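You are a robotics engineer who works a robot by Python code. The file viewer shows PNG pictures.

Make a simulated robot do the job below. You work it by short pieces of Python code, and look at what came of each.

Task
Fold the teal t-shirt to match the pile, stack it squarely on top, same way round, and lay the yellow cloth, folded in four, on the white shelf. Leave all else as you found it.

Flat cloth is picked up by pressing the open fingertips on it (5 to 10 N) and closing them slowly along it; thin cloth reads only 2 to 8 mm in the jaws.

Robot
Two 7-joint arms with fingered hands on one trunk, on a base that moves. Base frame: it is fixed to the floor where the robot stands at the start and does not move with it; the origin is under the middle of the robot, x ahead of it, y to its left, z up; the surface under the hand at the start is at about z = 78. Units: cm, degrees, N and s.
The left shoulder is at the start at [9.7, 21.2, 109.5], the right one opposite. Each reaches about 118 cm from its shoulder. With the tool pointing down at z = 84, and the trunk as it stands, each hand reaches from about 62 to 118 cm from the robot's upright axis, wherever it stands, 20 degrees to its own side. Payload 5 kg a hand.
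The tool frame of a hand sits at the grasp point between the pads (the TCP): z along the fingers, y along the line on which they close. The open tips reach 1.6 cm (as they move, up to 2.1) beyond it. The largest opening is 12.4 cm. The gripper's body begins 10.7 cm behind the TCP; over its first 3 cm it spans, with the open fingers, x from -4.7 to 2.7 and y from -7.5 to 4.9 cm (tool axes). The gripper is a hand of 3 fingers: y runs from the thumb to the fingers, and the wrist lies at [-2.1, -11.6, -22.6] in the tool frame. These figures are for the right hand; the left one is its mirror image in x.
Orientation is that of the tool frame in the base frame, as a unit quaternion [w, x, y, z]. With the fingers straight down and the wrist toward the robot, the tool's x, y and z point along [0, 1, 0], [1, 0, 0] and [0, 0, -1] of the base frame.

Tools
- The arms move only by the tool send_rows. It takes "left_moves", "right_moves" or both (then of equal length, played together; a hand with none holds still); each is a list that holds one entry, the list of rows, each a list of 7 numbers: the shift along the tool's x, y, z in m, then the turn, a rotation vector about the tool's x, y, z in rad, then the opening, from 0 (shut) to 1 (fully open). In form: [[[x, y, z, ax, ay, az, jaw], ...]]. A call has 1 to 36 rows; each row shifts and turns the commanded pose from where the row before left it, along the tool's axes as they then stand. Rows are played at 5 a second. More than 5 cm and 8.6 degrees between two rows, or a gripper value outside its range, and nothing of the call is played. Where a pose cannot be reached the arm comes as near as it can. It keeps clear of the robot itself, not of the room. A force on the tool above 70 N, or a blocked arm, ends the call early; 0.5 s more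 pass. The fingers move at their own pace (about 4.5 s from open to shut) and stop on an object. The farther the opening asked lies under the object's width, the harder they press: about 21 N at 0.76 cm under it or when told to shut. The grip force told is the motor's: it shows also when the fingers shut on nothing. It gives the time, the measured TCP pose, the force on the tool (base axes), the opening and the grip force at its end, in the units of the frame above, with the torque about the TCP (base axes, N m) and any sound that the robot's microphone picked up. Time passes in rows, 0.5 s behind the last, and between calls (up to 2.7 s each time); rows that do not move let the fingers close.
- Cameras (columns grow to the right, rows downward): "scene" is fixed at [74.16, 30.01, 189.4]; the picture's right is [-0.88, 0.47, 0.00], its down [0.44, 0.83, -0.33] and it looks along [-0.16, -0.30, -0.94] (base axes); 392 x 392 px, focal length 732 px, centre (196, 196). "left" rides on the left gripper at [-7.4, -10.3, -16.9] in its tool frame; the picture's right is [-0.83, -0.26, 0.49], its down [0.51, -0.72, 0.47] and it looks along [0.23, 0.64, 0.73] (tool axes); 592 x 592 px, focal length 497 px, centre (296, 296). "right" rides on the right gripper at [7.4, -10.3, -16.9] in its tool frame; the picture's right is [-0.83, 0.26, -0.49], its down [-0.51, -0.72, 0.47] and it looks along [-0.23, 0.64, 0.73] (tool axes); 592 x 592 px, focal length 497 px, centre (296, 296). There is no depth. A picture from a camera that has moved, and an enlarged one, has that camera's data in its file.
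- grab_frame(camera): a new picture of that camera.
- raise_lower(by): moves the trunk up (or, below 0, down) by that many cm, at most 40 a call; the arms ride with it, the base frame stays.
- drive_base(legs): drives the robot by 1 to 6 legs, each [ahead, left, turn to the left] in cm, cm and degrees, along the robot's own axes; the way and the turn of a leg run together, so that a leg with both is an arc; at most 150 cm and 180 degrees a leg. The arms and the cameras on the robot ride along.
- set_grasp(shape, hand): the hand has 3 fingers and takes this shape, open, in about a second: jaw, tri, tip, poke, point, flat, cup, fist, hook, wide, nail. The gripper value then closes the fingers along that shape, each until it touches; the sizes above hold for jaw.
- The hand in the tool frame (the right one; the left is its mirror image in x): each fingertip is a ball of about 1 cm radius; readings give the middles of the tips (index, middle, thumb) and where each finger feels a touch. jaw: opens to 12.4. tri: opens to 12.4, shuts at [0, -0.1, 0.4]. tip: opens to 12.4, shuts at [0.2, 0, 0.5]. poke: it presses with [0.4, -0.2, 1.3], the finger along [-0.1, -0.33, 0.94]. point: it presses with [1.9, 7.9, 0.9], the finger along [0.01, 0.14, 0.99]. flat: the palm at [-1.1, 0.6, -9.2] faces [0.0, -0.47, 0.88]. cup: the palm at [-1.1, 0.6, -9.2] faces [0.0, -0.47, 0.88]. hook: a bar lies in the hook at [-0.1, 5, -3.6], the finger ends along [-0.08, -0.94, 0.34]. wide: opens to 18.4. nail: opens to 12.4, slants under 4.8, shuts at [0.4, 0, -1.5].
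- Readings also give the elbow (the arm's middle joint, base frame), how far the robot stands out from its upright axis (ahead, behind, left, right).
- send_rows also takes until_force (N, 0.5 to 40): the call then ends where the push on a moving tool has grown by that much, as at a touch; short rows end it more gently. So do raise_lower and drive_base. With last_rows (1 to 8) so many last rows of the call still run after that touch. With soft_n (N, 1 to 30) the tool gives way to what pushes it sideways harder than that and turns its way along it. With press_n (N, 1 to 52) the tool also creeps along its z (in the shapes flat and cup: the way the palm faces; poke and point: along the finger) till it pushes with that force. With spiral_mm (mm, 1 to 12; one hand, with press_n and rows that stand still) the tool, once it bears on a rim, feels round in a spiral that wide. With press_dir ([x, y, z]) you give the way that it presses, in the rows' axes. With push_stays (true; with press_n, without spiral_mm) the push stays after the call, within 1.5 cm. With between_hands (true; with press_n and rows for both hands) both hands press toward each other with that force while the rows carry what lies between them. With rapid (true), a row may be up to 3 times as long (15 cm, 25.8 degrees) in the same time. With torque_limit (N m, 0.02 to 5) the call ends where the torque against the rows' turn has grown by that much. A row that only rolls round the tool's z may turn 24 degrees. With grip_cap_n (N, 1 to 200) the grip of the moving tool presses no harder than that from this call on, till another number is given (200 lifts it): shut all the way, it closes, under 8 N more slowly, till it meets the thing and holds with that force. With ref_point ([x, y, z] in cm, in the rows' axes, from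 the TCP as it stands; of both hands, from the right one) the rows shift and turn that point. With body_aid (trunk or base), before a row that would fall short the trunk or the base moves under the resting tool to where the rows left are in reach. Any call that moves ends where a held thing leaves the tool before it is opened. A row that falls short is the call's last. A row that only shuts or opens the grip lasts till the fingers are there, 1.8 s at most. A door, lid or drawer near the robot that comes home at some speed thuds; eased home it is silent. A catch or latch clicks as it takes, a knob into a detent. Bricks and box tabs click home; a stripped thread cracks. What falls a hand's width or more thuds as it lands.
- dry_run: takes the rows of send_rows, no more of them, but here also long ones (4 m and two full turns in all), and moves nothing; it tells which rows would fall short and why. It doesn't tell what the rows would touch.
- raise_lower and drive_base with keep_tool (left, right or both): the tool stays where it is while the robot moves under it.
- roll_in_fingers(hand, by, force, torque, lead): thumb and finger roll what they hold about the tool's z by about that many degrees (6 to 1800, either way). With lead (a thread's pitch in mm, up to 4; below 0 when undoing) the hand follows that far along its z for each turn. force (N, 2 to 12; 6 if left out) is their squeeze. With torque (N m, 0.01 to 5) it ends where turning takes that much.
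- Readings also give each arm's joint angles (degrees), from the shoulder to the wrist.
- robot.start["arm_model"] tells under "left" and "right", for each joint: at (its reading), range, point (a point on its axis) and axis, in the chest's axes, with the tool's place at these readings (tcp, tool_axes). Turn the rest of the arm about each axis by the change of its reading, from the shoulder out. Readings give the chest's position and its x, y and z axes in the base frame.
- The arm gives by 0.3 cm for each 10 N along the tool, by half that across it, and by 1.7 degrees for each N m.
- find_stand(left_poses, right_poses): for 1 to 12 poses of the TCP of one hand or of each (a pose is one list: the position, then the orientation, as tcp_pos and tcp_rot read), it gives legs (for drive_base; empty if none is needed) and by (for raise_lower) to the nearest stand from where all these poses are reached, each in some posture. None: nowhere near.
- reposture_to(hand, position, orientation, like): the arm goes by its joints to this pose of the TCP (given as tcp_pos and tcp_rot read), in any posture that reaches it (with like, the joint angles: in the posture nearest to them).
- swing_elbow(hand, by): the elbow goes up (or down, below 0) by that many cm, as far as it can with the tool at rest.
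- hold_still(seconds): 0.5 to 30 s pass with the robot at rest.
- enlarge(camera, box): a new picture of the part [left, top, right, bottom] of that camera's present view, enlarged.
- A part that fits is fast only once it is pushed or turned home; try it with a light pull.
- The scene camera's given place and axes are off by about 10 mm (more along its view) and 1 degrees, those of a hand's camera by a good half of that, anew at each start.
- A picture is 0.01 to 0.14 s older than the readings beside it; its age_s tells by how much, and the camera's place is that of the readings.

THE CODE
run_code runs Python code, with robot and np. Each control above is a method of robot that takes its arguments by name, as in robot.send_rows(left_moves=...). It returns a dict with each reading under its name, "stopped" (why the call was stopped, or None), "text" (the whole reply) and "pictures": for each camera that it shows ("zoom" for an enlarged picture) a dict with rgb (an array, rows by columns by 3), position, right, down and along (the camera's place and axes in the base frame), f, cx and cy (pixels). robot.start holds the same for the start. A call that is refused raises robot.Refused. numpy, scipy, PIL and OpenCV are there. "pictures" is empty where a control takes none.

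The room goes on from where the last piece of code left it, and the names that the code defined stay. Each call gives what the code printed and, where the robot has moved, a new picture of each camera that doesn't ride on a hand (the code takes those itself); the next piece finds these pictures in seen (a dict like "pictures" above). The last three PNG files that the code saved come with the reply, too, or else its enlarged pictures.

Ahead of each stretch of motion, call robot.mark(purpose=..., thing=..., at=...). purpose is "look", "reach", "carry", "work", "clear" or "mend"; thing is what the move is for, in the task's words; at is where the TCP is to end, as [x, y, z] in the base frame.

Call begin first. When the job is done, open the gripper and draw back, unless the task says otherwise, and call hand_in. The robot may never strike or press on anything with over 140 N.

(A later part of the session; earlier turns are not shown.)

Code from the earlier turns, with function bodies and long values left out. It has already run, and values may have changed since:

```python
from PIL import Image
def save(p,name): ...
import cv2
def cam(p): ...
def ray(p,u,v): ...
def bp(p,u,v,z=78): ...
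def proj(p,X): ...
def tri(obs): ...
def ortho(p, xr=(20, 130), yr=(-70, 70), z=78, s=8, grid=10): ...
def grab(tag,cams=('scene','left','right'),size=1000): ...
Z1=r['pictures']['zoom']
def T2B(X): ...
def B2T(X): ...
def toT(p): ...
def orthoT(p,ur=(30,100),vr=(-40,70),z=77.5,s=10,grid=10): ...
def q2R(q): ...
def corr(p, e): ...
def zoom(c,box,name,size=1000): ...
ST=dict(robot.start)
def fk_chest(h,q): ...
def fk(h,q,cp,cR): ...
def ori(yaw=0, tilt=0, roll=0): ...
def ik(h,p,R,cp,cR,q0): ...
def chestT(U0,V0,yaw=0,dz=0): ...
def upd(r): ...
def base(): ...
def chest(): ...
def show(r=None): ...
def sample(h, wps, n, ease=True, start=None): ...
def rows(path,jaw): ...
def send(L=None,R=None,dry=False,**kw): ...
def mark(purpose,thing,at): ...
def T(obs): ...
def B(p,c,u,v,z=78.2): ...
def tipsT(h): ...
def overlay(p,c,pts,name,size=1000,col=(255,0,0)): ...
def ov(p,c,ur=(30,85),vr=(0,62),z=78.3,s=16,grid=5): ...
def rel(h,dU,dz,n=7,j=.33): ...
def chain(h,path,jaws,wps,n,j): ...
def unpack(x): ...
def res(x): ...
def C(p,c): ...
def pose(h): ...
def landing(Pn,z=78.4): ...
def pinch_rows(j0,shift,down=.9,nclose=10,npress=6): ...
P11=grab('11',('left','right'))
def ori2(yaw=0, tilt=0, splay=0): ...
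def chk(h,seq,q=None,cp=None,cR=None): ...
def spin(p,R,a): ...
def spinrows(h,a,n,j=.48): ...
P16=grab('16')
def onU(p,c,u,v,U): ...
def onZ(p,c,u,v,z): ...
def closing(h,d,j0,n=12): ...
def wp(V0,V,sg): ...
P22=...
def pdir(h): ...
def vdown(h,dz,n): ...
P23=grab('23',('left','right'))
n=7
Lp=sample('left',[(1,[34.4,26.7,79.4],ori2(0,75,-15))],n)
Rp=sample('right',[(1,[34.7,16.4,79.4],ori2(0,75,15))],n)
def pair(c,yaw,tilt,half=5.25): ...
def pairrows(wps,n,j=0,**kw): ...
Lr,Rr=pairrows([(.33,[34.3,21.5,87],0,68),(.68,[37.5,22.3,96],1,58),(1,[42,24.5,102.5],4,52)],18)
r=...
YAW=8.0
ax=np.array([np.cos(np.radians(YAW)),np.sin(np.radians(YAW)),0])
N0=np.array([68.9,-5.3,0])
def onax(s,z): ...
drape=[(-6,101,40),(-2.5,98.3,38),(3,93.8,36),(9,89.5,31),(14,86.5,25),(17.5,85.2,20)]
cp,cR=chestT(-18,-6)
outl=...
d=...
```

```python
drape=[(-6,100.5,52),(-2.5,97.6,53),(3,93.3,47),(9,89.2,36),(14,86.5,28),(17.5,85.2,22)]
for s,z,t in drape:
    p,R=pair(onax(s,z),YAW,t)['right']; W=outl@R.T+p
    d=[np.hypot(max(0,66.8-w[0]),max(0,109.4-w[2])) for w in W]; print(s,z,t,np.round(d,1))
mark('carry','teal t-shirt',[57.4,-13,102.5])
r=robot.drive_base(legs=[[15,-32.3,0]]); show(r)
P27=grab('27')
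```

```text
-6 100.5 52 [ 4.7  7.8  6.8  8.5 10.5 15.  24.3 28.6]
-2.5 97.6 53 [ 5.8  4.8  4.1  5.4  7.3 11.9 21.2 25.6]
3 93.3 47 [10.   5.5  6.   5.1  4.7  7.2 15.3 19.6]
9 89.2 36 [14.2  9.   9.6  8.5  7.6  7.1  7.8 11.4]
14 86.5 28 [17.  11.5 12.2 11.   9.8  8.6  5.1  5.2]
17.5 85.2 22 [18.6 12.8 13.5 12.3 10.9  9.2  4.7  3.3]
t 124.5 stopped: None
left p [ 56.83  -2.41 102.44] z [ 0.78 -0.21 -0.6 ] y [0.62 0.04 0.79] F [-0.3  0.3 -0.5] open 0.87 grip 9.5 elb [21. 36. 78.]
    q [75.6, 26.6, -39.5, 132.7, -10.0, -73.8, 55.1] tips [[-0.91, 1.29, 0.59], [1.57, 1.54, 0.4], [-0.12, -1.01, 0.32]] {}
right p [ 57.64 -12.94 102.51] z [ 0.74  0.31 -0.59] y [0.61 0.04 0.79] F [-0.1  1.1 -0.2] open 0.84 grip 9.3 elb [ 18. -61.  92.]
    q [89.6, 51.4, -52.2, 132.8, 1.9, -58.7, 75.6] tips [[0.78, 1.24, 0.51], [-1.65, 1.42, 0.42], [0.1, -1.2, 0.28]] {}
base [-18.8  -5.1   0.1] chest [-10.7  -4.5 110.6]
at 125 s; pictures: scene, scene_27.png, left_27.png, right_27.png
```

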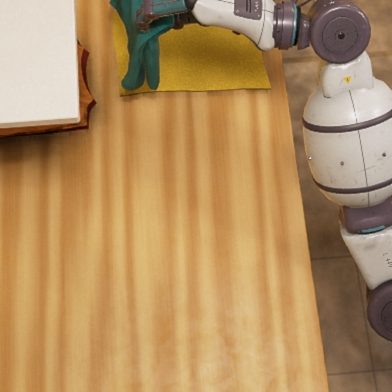

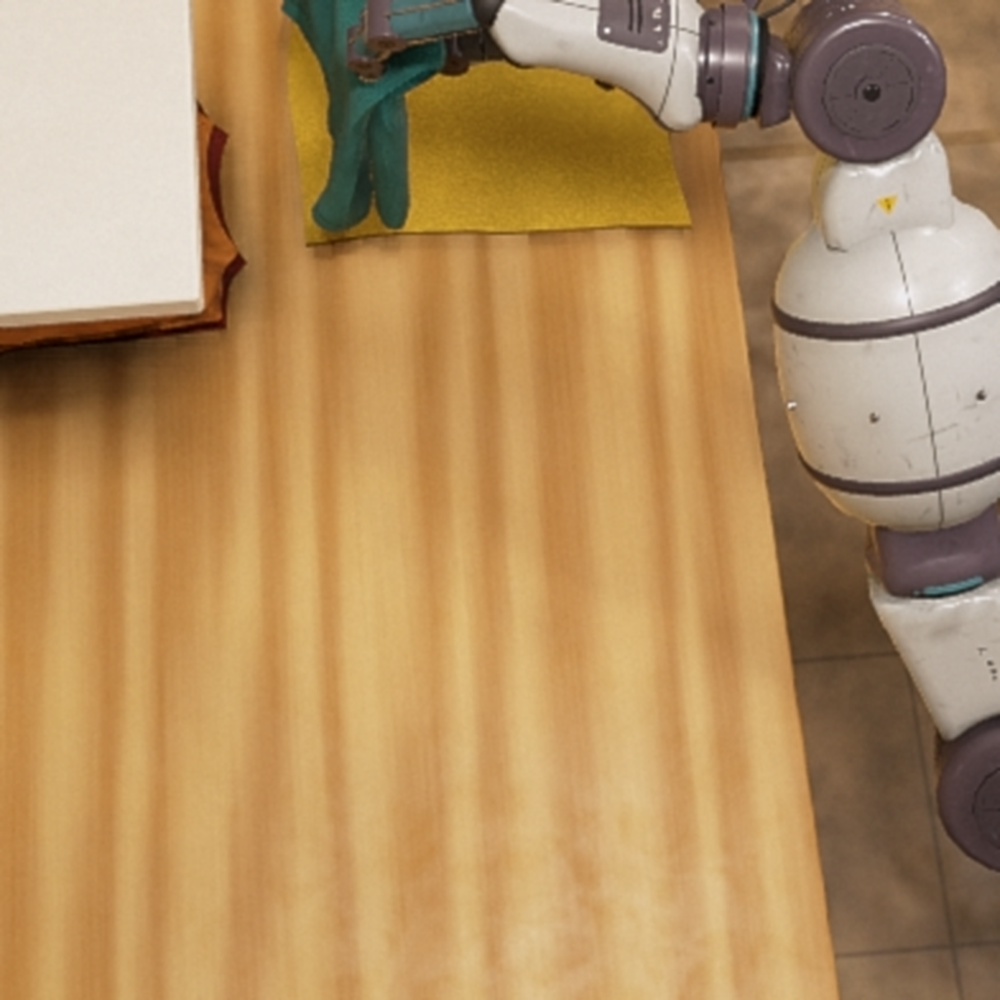

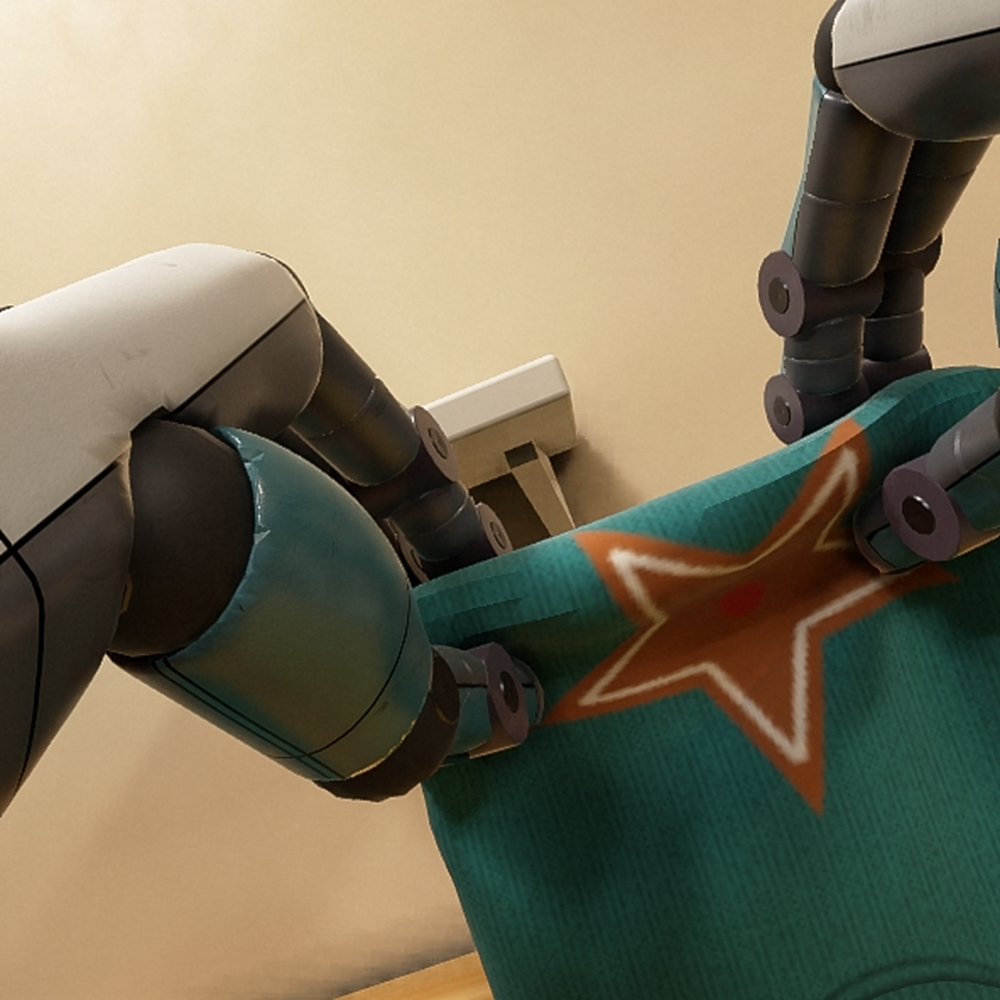

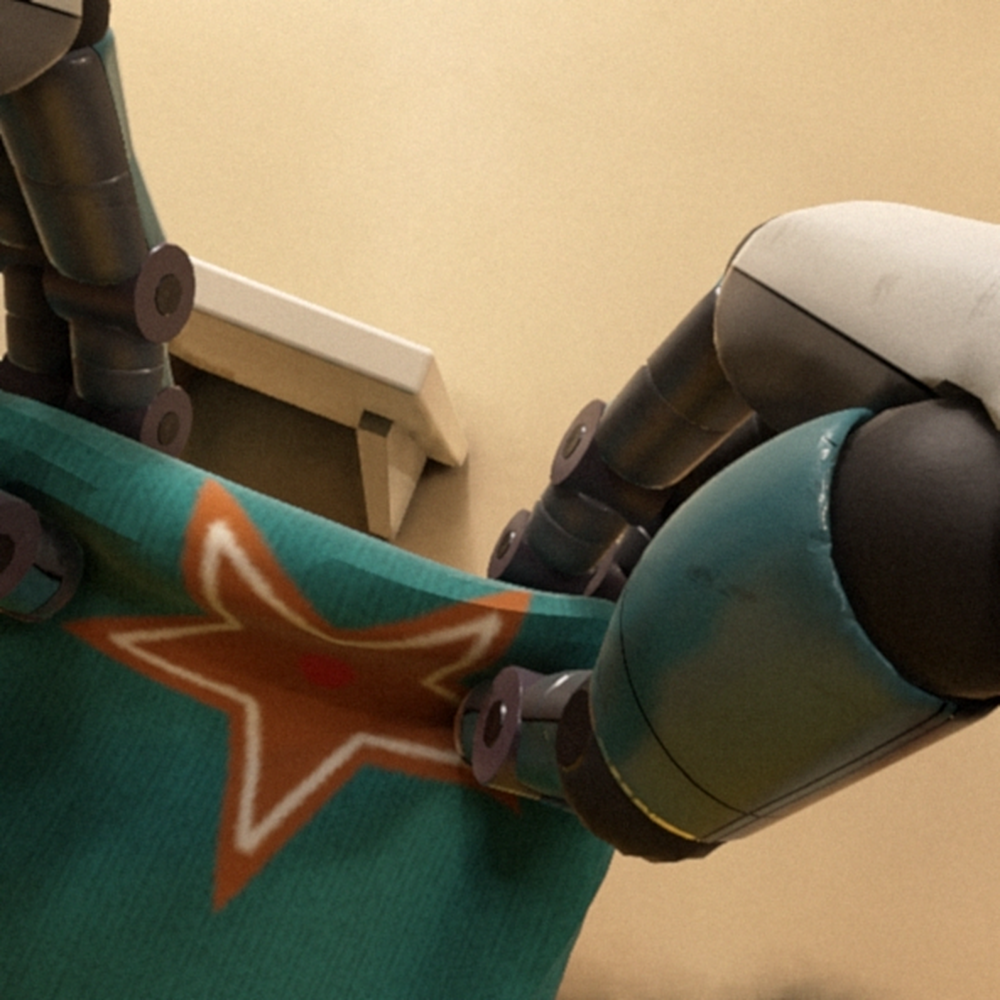

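```python
drape=[(.22,-7,97.2,46),(.42,-1,96,48),(.58,4,93.3,45),(.78,10,89.4,35),(1,16,86.2,25)]
for t_,s,z,t in drape:
    p,R=pair(onax(s,z),YAW,t)['right']; W=outl@R.T+p
    print(s,z,t,np.round([np.hypot(max(0,66.8-w[0]),max(0,109.4-w[2])) for w in W],1))
Lr,Rr=pairrows([(t_,onax(s,z),YAW,t) for t_,s,z,t in drape],28)
d=send(Lr,Rr,dry=True)
if 'every row is in reach' in d['text']:
    mark('carry','teal t-shirt',pair(onax(17.5,85.2),YAW,22)['right'][0])
    r=send(Lr,Rr); P28=grab('28')
```

```text
-7 97.2 46 [ 7.3  7.9  7.1  8.4 10.3 14.9 24.2 28.6]
-1 96 48 [ 7.3  3.6  3.6  3.7  5.2  9.7 18.8 23.2]
4 93.3 45 [10.   5.3  5.9  5.   4.5  6.  13.7 18.1]
10 89.4 35 [14.   8.7  9.4  8.3  7.4  6.8  6.5 10. ]
16 86.2 25 [17.4 11.8 12.5 11.3 10.   8.6  4.5  3.4]
DRY: every row is in reach
left fingertips at the last pose, as now bent (base frame): [[79.6, -31.2, 86.2], [80.6, -29.0, 85.8], [77.7, -29.9, 85.2]]
right fingertips at the last pose, as now bent (base frame): [[77.1, -39.8, 87.0], [76.9, -42.1, 86.6], [74.8, -39.9, 86.0]]
t 131.2 stopped: None
  > left joints allow a turn about the tool's z of: [140.0, -140.0]
  > right joints allow a turn about the tool's z of: [130.0, -20.0]
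left p [84.    2.06 86.21] z [ 0.44 -0.2  -0.87] y [0.9  0.13 0.42] F [-0.3  0.2  0.2] open 0.87 grip 9.5 elb [29. 30. 84.]
    q [88.8, 19.1, -39.3, 82.6, 13.0, -59.6, 49.1] tips [[-0.88, 1.23, 0.5], [1.57, 1.54, 0.4], [-0.17, -1.23, 0.35]] {}
right p [85.48 -8.32 86.13] z [ 0.37  0.32 -0.87] y [0.9  0.12 0.42] F [-0.3  0.4  0.4] open 0.69 grip 10.0 elb [ 33. -46.  98.]
    q [108.1, 29.7, -70.7, 76.0, 40.7, -38.4, 51.3] tips [[0.93, 1.23, 0.47], [-1.48, 1.4, 0.41], [0.1, -1.2, 0.28]] {}
base [-18.8  -5.1   0.1] chest [-10.7  -4.6 110.6]
at 131 s; pictures: scene, scene_28.png, left_28.png, right_28.png
```

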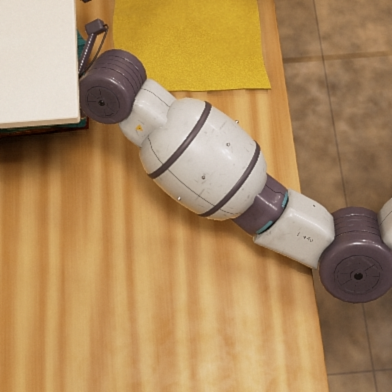

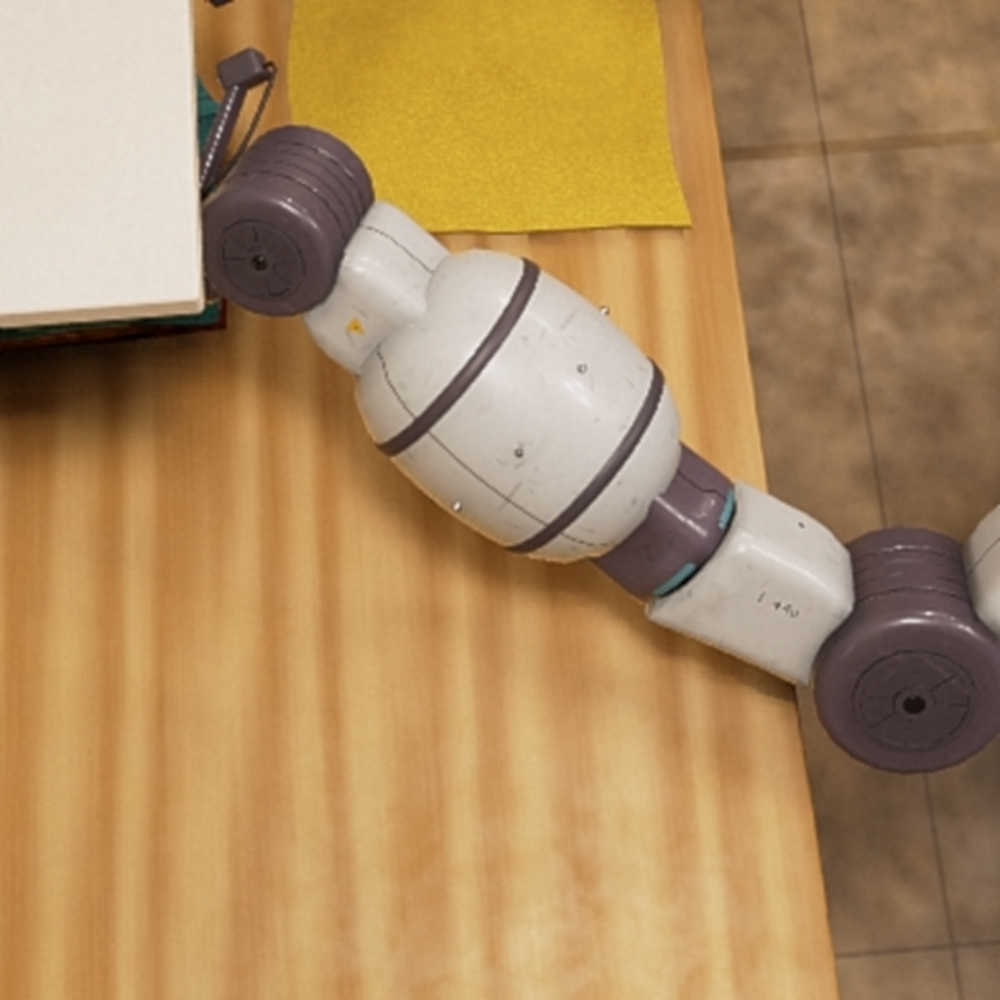

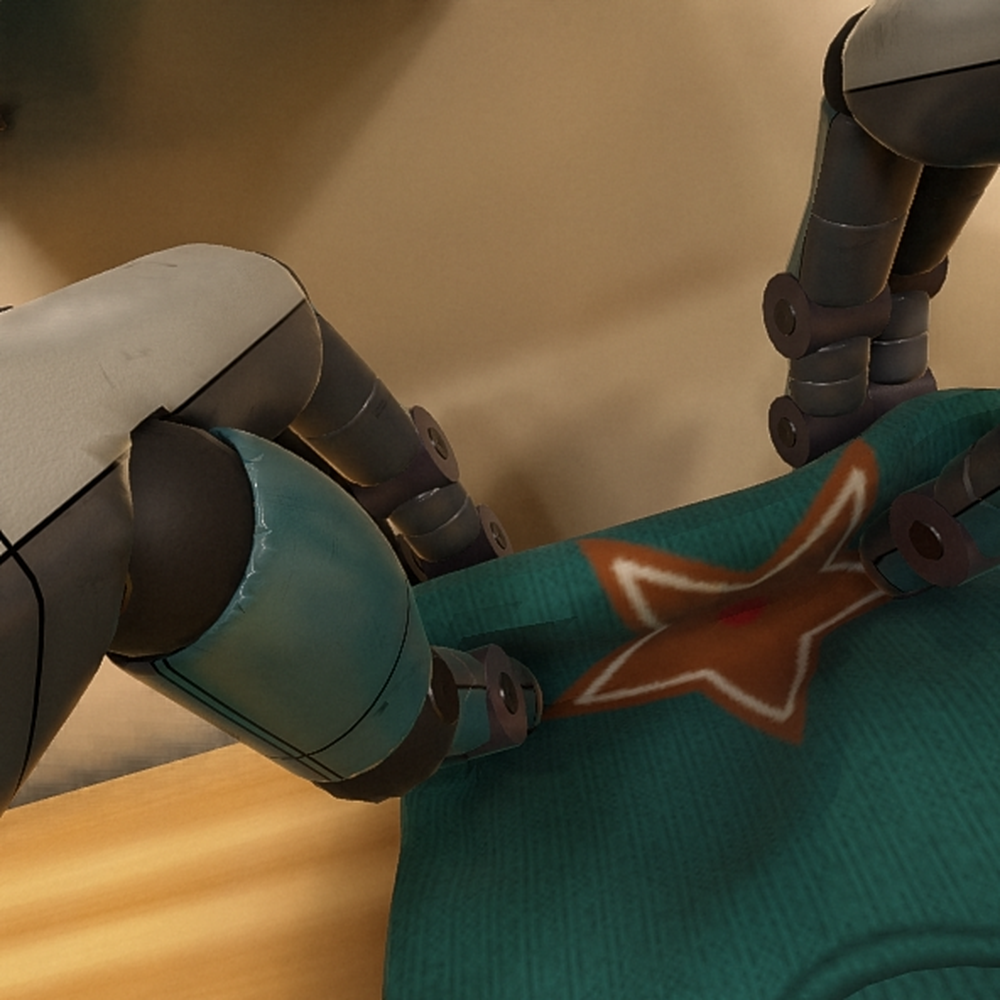

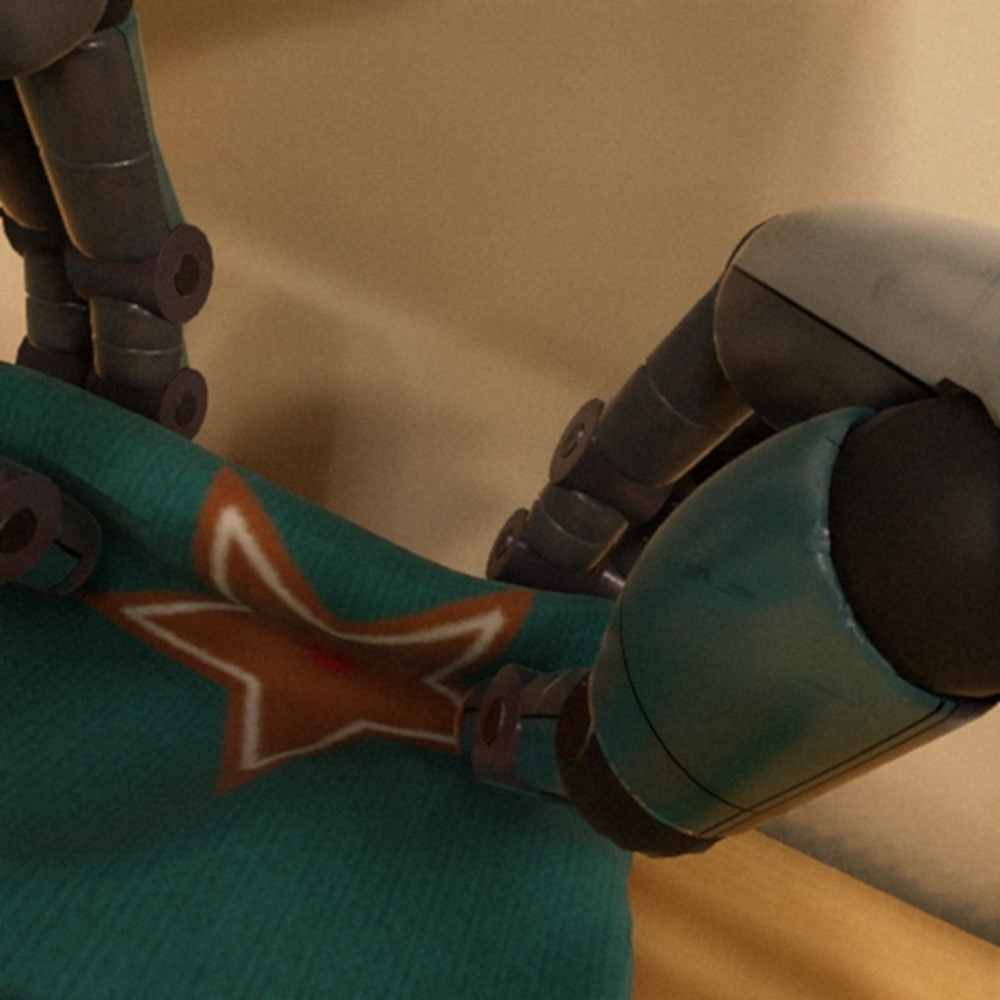

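```python
Zs2=zoom('scene',[20,30,130,140],'z1.png')
Zs3=zoom('scene',[0,95,100,195],'z2.png')
def pileov(p,c,name,size=1000,z=82.6):
    im=np.array(Image.fromarray(p['rgb']).resize((size,size),Image.LANCZOS)); s_=size/p['rgb'].shape[0]
    poly=np.array([[68.2,-.4],[70.6,4.0],[88.5,6.5],[90.9,-10.8],[73,-13.7],[69.6,-10.2],[68.2,-.4]])
    W=np.vstack([np.linspace(a,b,30) for a,b in zip(poly[:-1],poly[1:])]); W=np.c_[W,np.full(len(W),z)]
    uv,dep=proj(C(p,c),W)
    for (u,v),d_ in zip(uv*s_,dep):
        if d_>0 and abs(u)<5000 and abs(v)<5000: cv2.circle(im,(int(u),int(v)),2,(255,255,0),-1)
    Image.fromarray(im).save(name); return im
a=pileov(P28['left'],'left','t.png',700,83); b=pileov(P28['right'],'right','t.png',700,83); Image.fromarray(np.hstack([a,b])).save('t.png')
```

```text
at 131 s; pictures: z1.png, z2.png, t.png
```

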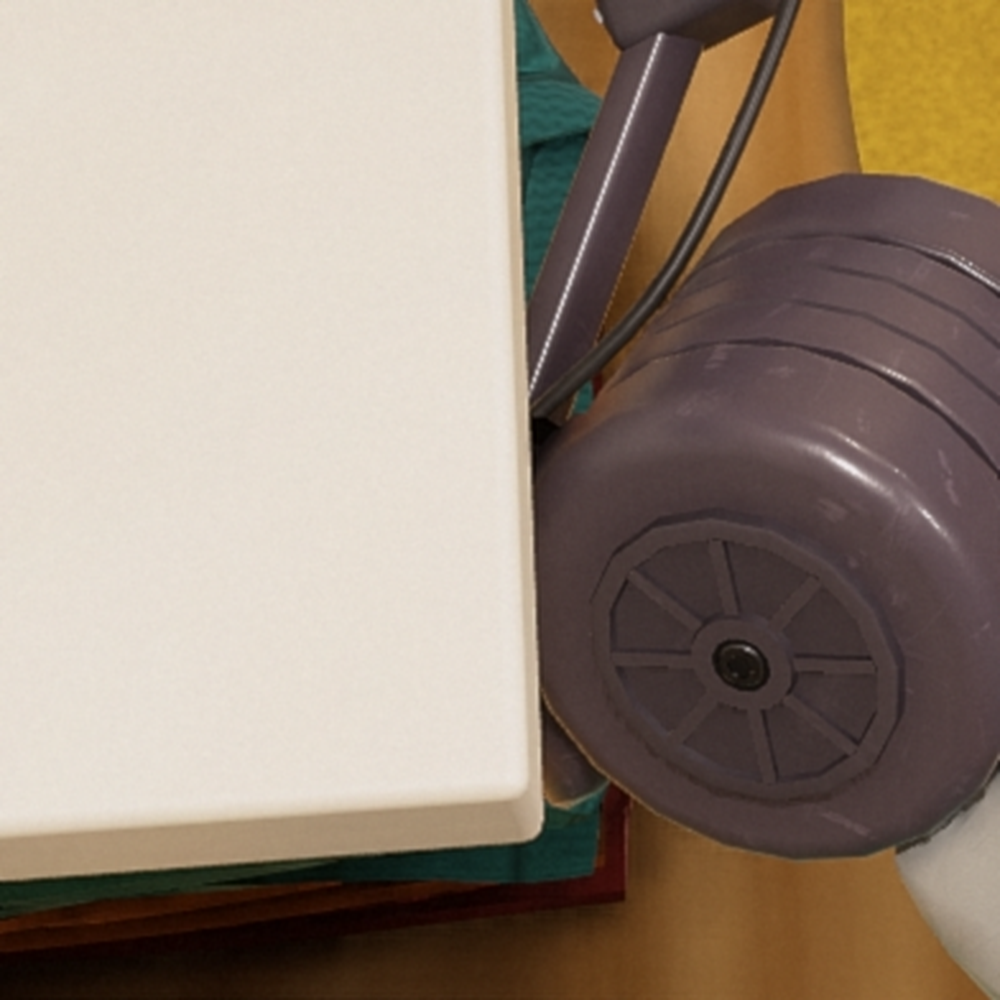

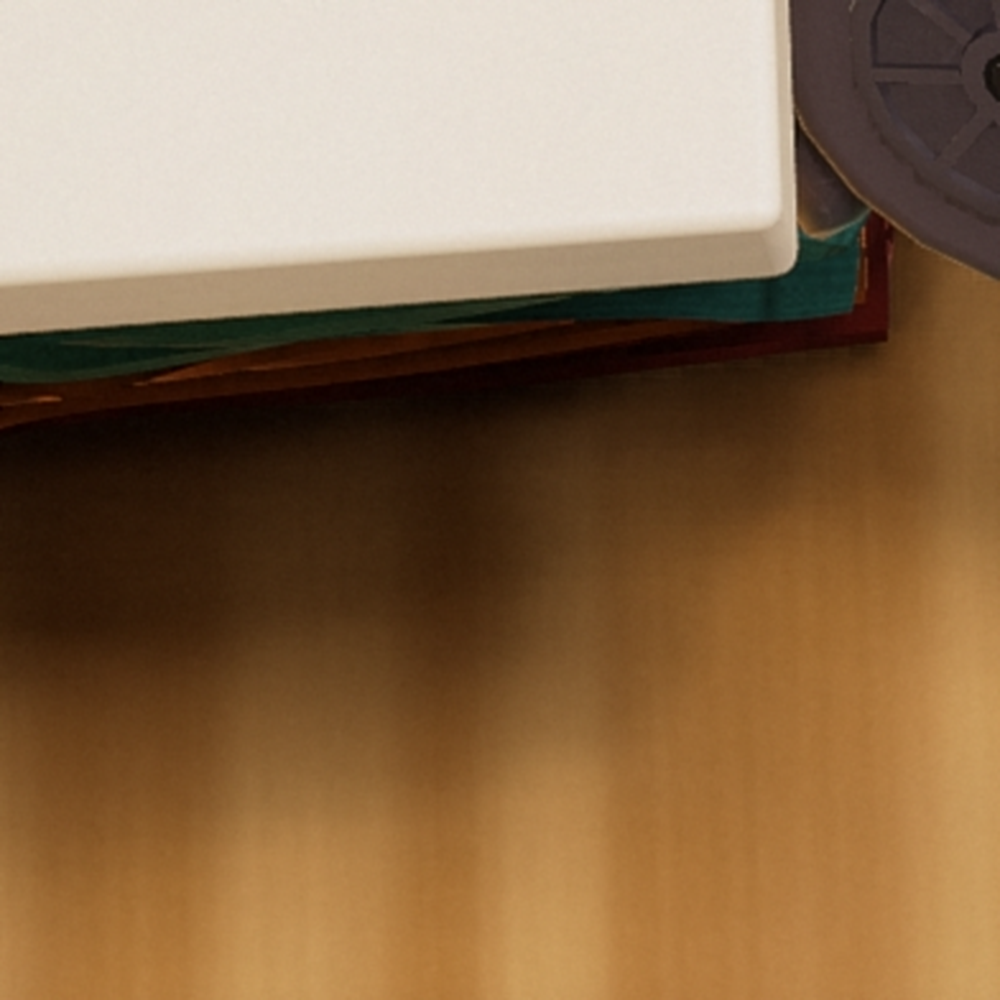

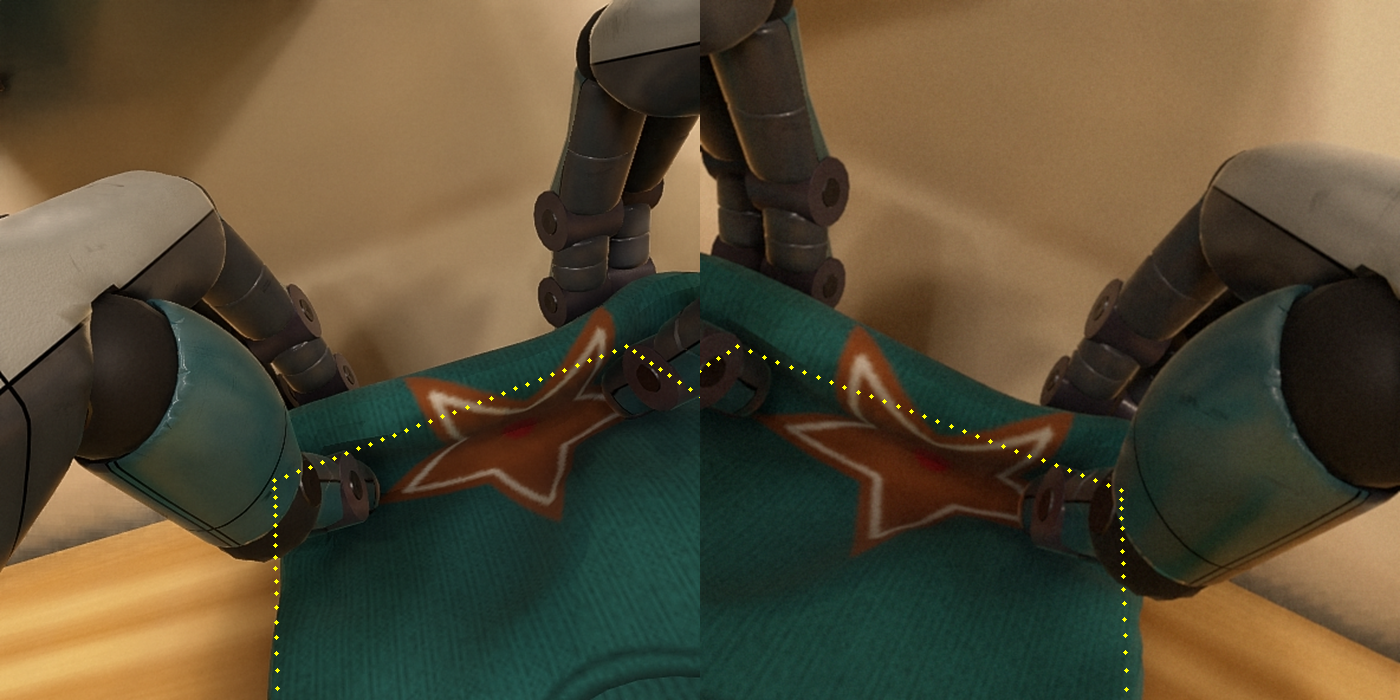

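```python
o={}
for h in('left','right'):
    p,R=pair(onax(16.6,85.7),YAW,22)[h]; p=p+[0,.15,0]
    path=sample(h,[(1,p,R)],3,ease=False); jw=[0,0,0]
    p2=sample(h,[(1,p+R[:,1]*1.7,R)],7,ease=False,start=path[-1])
    o[h]=rows(path+p2[1:],jw+list(np.linspace(.08,.33,7)))
mark('clear','teal t-shirt',p+R[:,1]*1.7)
r=send(o['left'],o['right']); P29=grab('29',('left','right'))
print(tipsT('left').round(1),tipsT('right').round(1))
```

```text
t 133.8 stopped: None
  > left joints allow a turn about the tool's z of: [110.0, -110.0]
  > right joints allow a turn about the tool's z of: [110.0, -20.0]
left p [86.17  2.53 86.33] z [ 0.39 -0.21 -0.9 ] y [0.92 0.13 0.37] F [0.1 0.1 0.2] open 3.93 grip 0.0 elb [31. 29. 86.]
    q [91.8, 17.8, -38.9, 76.8, 17.2, -59.5, 45.9] tips [[-0.87, 2.92, 0.47], [1.59, 3.06, 0.51], [0.07, -3.09, 0.37]] {}
right p [87.65 -7.75 86.35] z [ 0.32  0.3  -0.9 ] y [0.92 0.13 0.37] F [0.4 0.6 0.4] open 4.11 grip 0.0 elb [ 34. -44.  99.]
    q [110.7, 26.3, -71.6, 69.0, 48.0, -39.4, 45.1] tips [[0.95, 2.97, 0.52], [-1.66, 3.01, 0.54], [-0.08, -3.17, 0.29]] {}
base [-18.8  -5.1   0.1] chest [-10.7  -4.6 110.6]
[[89.1  2.  87.2]
 [89.1  4.4 86.6]
 [83.5  2.1 84.8]] [[90.3 -6.3 87.2]
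 [91.  -8.8 86.6]
 [84.8 -8.2 84.9]]
at 134 s; pictures: scene, left_29.png, right_29.png
```

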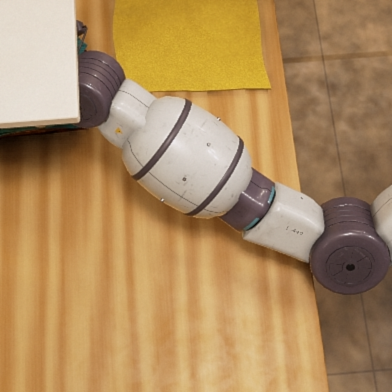

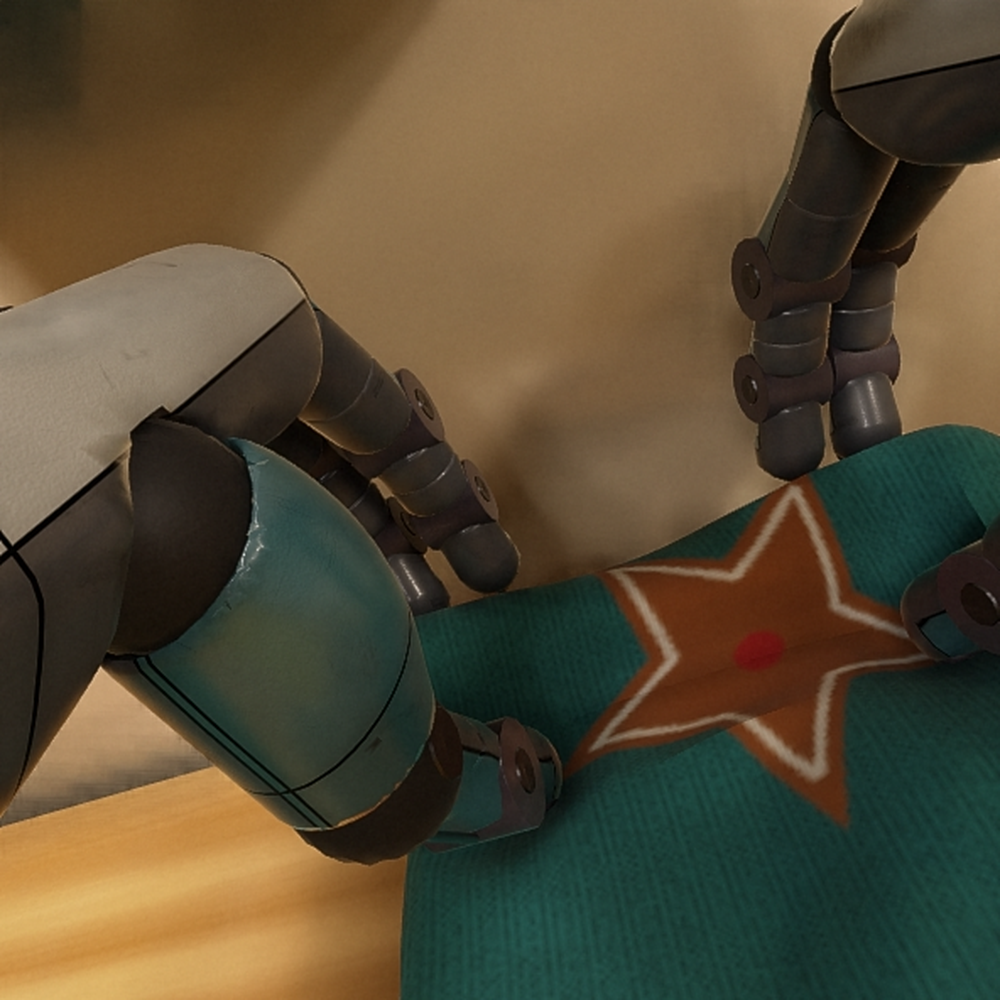

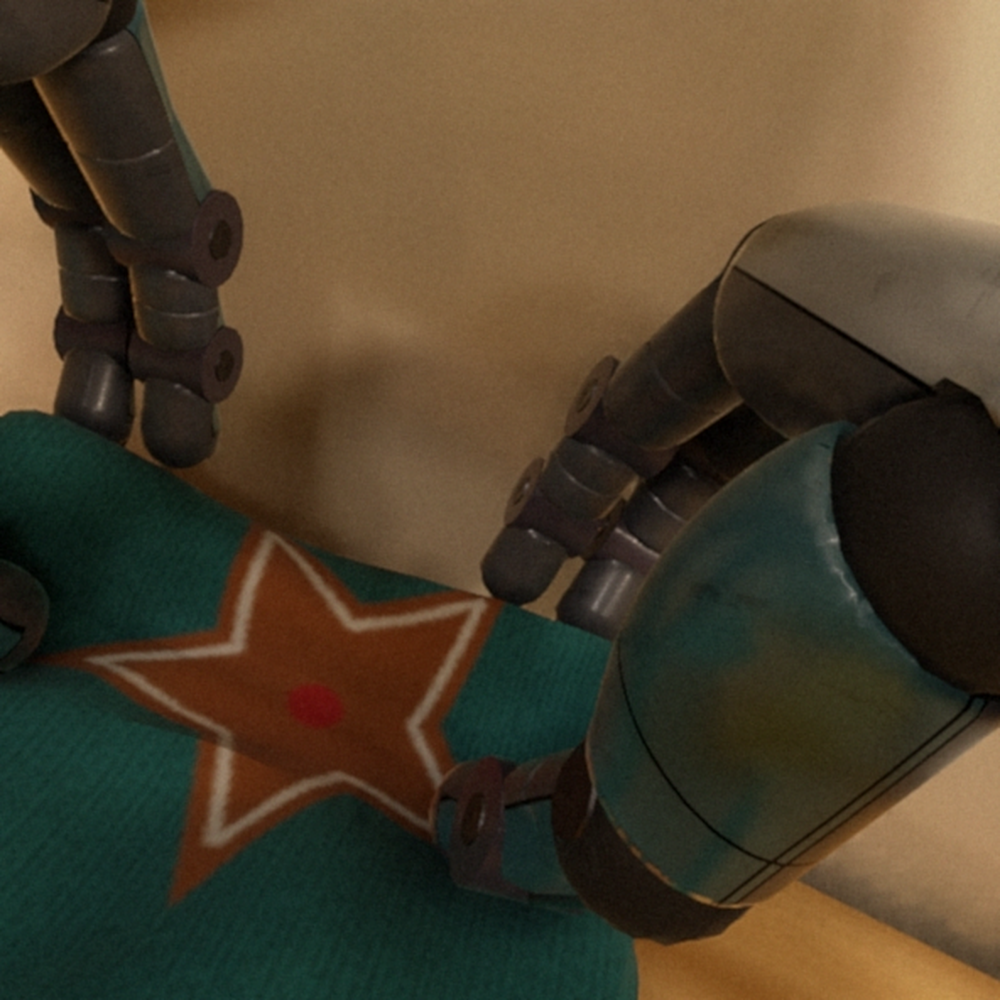

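```python
Lc,Rc=P29['left'],P29['right']
for nm,(a,b) in {'C':((758,650),(316,706)),'legL':((612,572),(270,537)),'legR':((795,486),(484,602)),'crotch':((738,578),(355,628)),'top':((849,829),(170,908)),'topin':((817,779),(211,845)),'armL':((592,750),(88,660)),'inL':((672,660),(240,649)),'inR':((835,607),(412,725)),'upR':((829,673),(340,776))}.items():
    print(nm,T([(Lc,'left',*a),(Rc,'right',*b)]))
print('check R index in L cam',(proj(C(Lc,'left'),tipsT('right'))[0]/.592).round(0).tolist())
print('check L tips in R cam',(proj(C(Rc,'right'),tipsT('left'))[0]/.592).round(0).tolist())
```

```text
C (array([84.6, -4. , 85.6]), array([0.07, 0.07]))
legL (array([86.7, -1.3, 87.5]), array([0.08, 0.08]))
legR (array([87.5, -6.2, 87.8]), array([0.08, 0.08]))
crotch (array([85.4, -4.1, 87.2]), array([0.1, 0.1]))
top (array([79.4, -4.2, 85.8]), array([0.06, 0.06]))
topin (array([80.7, -4. , 85.7]), array([0.07, 0.07]))
armL (array([83.1,  0.2, 85.6]), array([0.1, 0.1]))
inL (array([84.7, -2.1, 86. ]), array([0.1, 0.1]))
inR (array([85. , -6. , 85.9]), array([0.09, 0.09]))
upR (array([83.4, -5.2, 85.6]), array([0.04, 0.04]))
check R index in L cam [[769.0, 452.0], [852.0, 434.0], [936.0, 616.0]]
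check L tips in R cam [[200.0, 455.0], [117.0, 435.0], [16.0, 640.0]]
at 134 s; pictures: none, as the robot has not moved
```

```python
mark('work','teal t-shirt',pair(onax(19,89.8),YAW,34)['right'][0])
o={}
for h in('left','right'):
    p,R=pose(h); p1,R1=pair(onax(19.0,90.2),YAW,35)[h]
    o[h]=rows(sample(h,[(.5,p+[0,0,2.6],pair(onax(0,0),YAW,29)[h][1]),(1,p1,R1)],10),[.33]*4+[.1]*6)
    W=outl*([1,1,1] if h=='right' else [-1,1,1])@R1.T+p1; print(W.round(1).tolist())
r=send(o['left'],o['right']); P30=grab('30',('left','right'))
```

```text
[[87.8, 3.8, 96.2], [84.7, 5.0, 101.5], [84.7, 8.0, 100.8], [84.7, 3.1, 101.9], [81.8, 6.4, 102.8], [77.1, 6.6, 103.4], [67.1, 8.2, 105.8], [62.5, 8.4, 106.2]]
[[89.6, -8.9, 96.2], [86.9, -10.9, 101.5], [87.8, -13.7, 100.8], [86.4, -9.0, 101.9], [84.5, -13.0, 102.8], [80.0, -14.5, 103.4], [70.9, -18.8, 105.8], [66.5, -20.2, 106.2]]
t 136.4 stopped: None
  > left joints allow a turn about the tool's z of: [50.0, -160.0]
  > right joints allow a turn about the tool's z of: [140.0, -20.0]
left p [87.03  2.53 90.21] z [ 0.59 -0.18 -0.79] y [0.81 0.11 0.58] F [-0.3  0.4  0. ] open 1.44 grip 0.0 elb [30. 30. 84.]
    q [89.5, 18.8, -38.8, 81.1, 6.3, -51.2, 50.3] tips [[-0.75, 0.99, 0.21], [1.6, 1.31, 0.25], [-0.12, -0.79, -0.01]] {}
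right p [88.35 -7.89 90.19] z [ 0.51  0.34 -0.79] y [0.81 0.12 0.57] F [0.1 0.8 0.1] open 1.2 grip 0.1 elb [ 33. -46.  97.]
    q [107.0, 28.4, -67.4, 74.4, 30.6, -31.9, 54.1] tips [[0.92, 1.46, 0.44], [-1.48, 1.52, 0.53], [-0.02, -1.75, 0.31]] {}
base [-18.8  -5.1   0.1] chest [-10.6  -4.6 110.6]
at 136 s; pictures: scene, left_30.png, right_30.png
```

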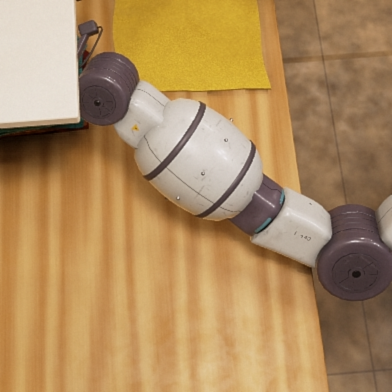

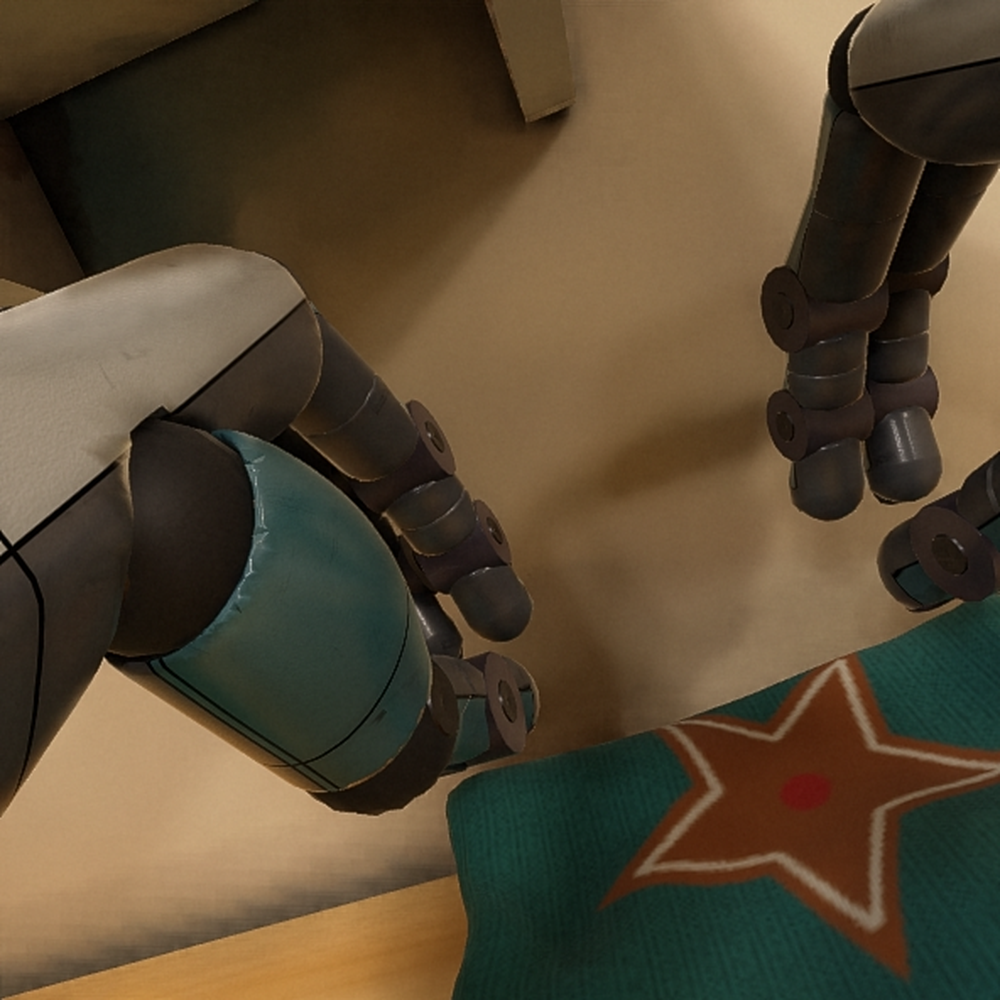

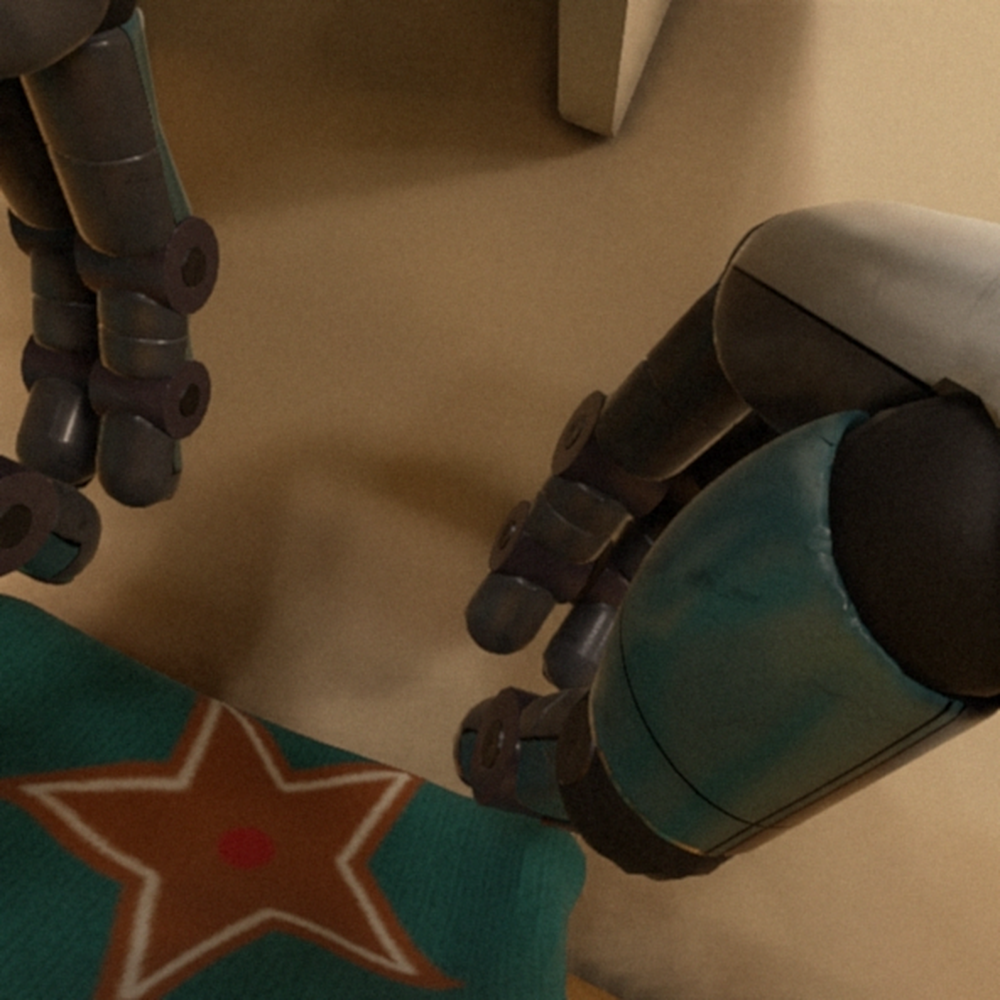

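```python
Lc,Rc=P30['left'],P30['right']
print('R in L',(proj(C(Lc,'left'),tipsT('right'))[0]/.592).round(0).tolist(),'seen (828,486),(905,468)')
for nm,(a,b) in {'Ridx':((828,486),(500,620)),'Lidx':((497,610),(138,472)),'C':((806,792),(246,848)),'legL':((675,726),(217,703)),'legR':((839,662),(411,775)),'crotch':((777,737),(282,783)),'topin':((878,927),(127,995)),'armL':((636,874),(24,790)),'inL':((718,791),(186,783)),'inR':((872,743),(342,861)),'upR':((881,806),(270,914))}.items():
    print(nm,T([(Lc,'left',*a),(Rc,'right',*b)]))
print(tipsT('left').round(1),tipsT('right').round(1))
```

```text
R in L [[804.0, 490.0], [882.0, 474.0], [907.0, 574.0]] seen (828,486),(905,468)
Ridx (array([87.4, -6.9, 91.6]), array([0.06, 0.06]))
Lidx (array([86.3,  1.5, 91.7]), array([0.13, 0.13]))
C (array([84.7, -4. , 85.8]), array([0.13, 0.13]))
legL (array([87. , -1.5, 87. ]), array([0.17, 0.17]))
legR (array([88.9, -6.2, 86.2]), array([0.16, 0.16]))
crotch (array([86.2, -3.8, 86.4]), array([0.16, 0.16]))
topin (array([80.4, -4.1, 86. ]), array([0.14, 0.14]))
armL (array([83.2,  0.2, 86.1]), array([0.11, 0.11]))
inL (array([85.3, -2. , 86. ]), array([0.16, 0.16]))
inR (array([85.5, -5.8, 85.9]), array([0.08, 0.08]))
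upR (array([83.2, -5.2, 86.1]), array([0.07, 0.07]))
[[87.9  1.9 90.8]
 [88.3  4.2 90.4]
 [86.4  2.3 89.8]] [[89.5 -6.7 90.9]
 [90.3 -8.9 90.3]
 [87.1 -8.  88.9]]
at 136 s; pictures: none, as the robot has not moved
```

```python
mark('work','teal t-shirt',pair(onax(19.6,85.2),YAW,28)['right'][0])
o={}
for h in('left','right'):
    p1,R1=pair(onax(19.8,85.3),YAW,28,half=5.6)[h]
    o[h]=rows(sample(h,[(1,p1,R1)],8),.1)
r=send(o['left'],o['right'],until_force=4)
P31=grab('31',('left','right'))
```

```text
t 139.7 stopped: None
  > left joints allow a turn about the tool's z of: [110.0, -120.0]
  > right joints allow a turn about the tool's z of: [120.0, -10.0]
left p [87.67  3.06 85.28] z [ 0.49 -0.19 -0.85] y [0.87 0.12 0.47] F [-0.2  0.   1.7] open 1.38 grip 0.0 elb [30. 29. 85.]
    q [90.1, 18.0, -39.7, 76.0, 11.0, -52.6, 48.6] tips [[-0.81, 1.44, 0.58], [1.63, 1.54, 0.54], [-0.05, -1.68, 0.32]] {}
right p [89.28 -8.07 85.46] z [ 0.41  0.32 -0.85] y [0.88 0.12 0.47] F [0.2 0.1 2.8] open 1.32 grip 0.1 elb [ 34. -44.  98.]
    q [108.9, 26.3, -71.9, 68.1, 40.1, -32.5, 49.6] tips [[0.92, 1.46, 0.44], [-1.48, 1.52, 0.53], [0.05, -1.55, 0.24]] {}
base [-18.8  -5.1   0.1] chest [-10.7  -4.6 110.6]
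at 140 s; pictures: scene, left_31.png, right_31.png
```

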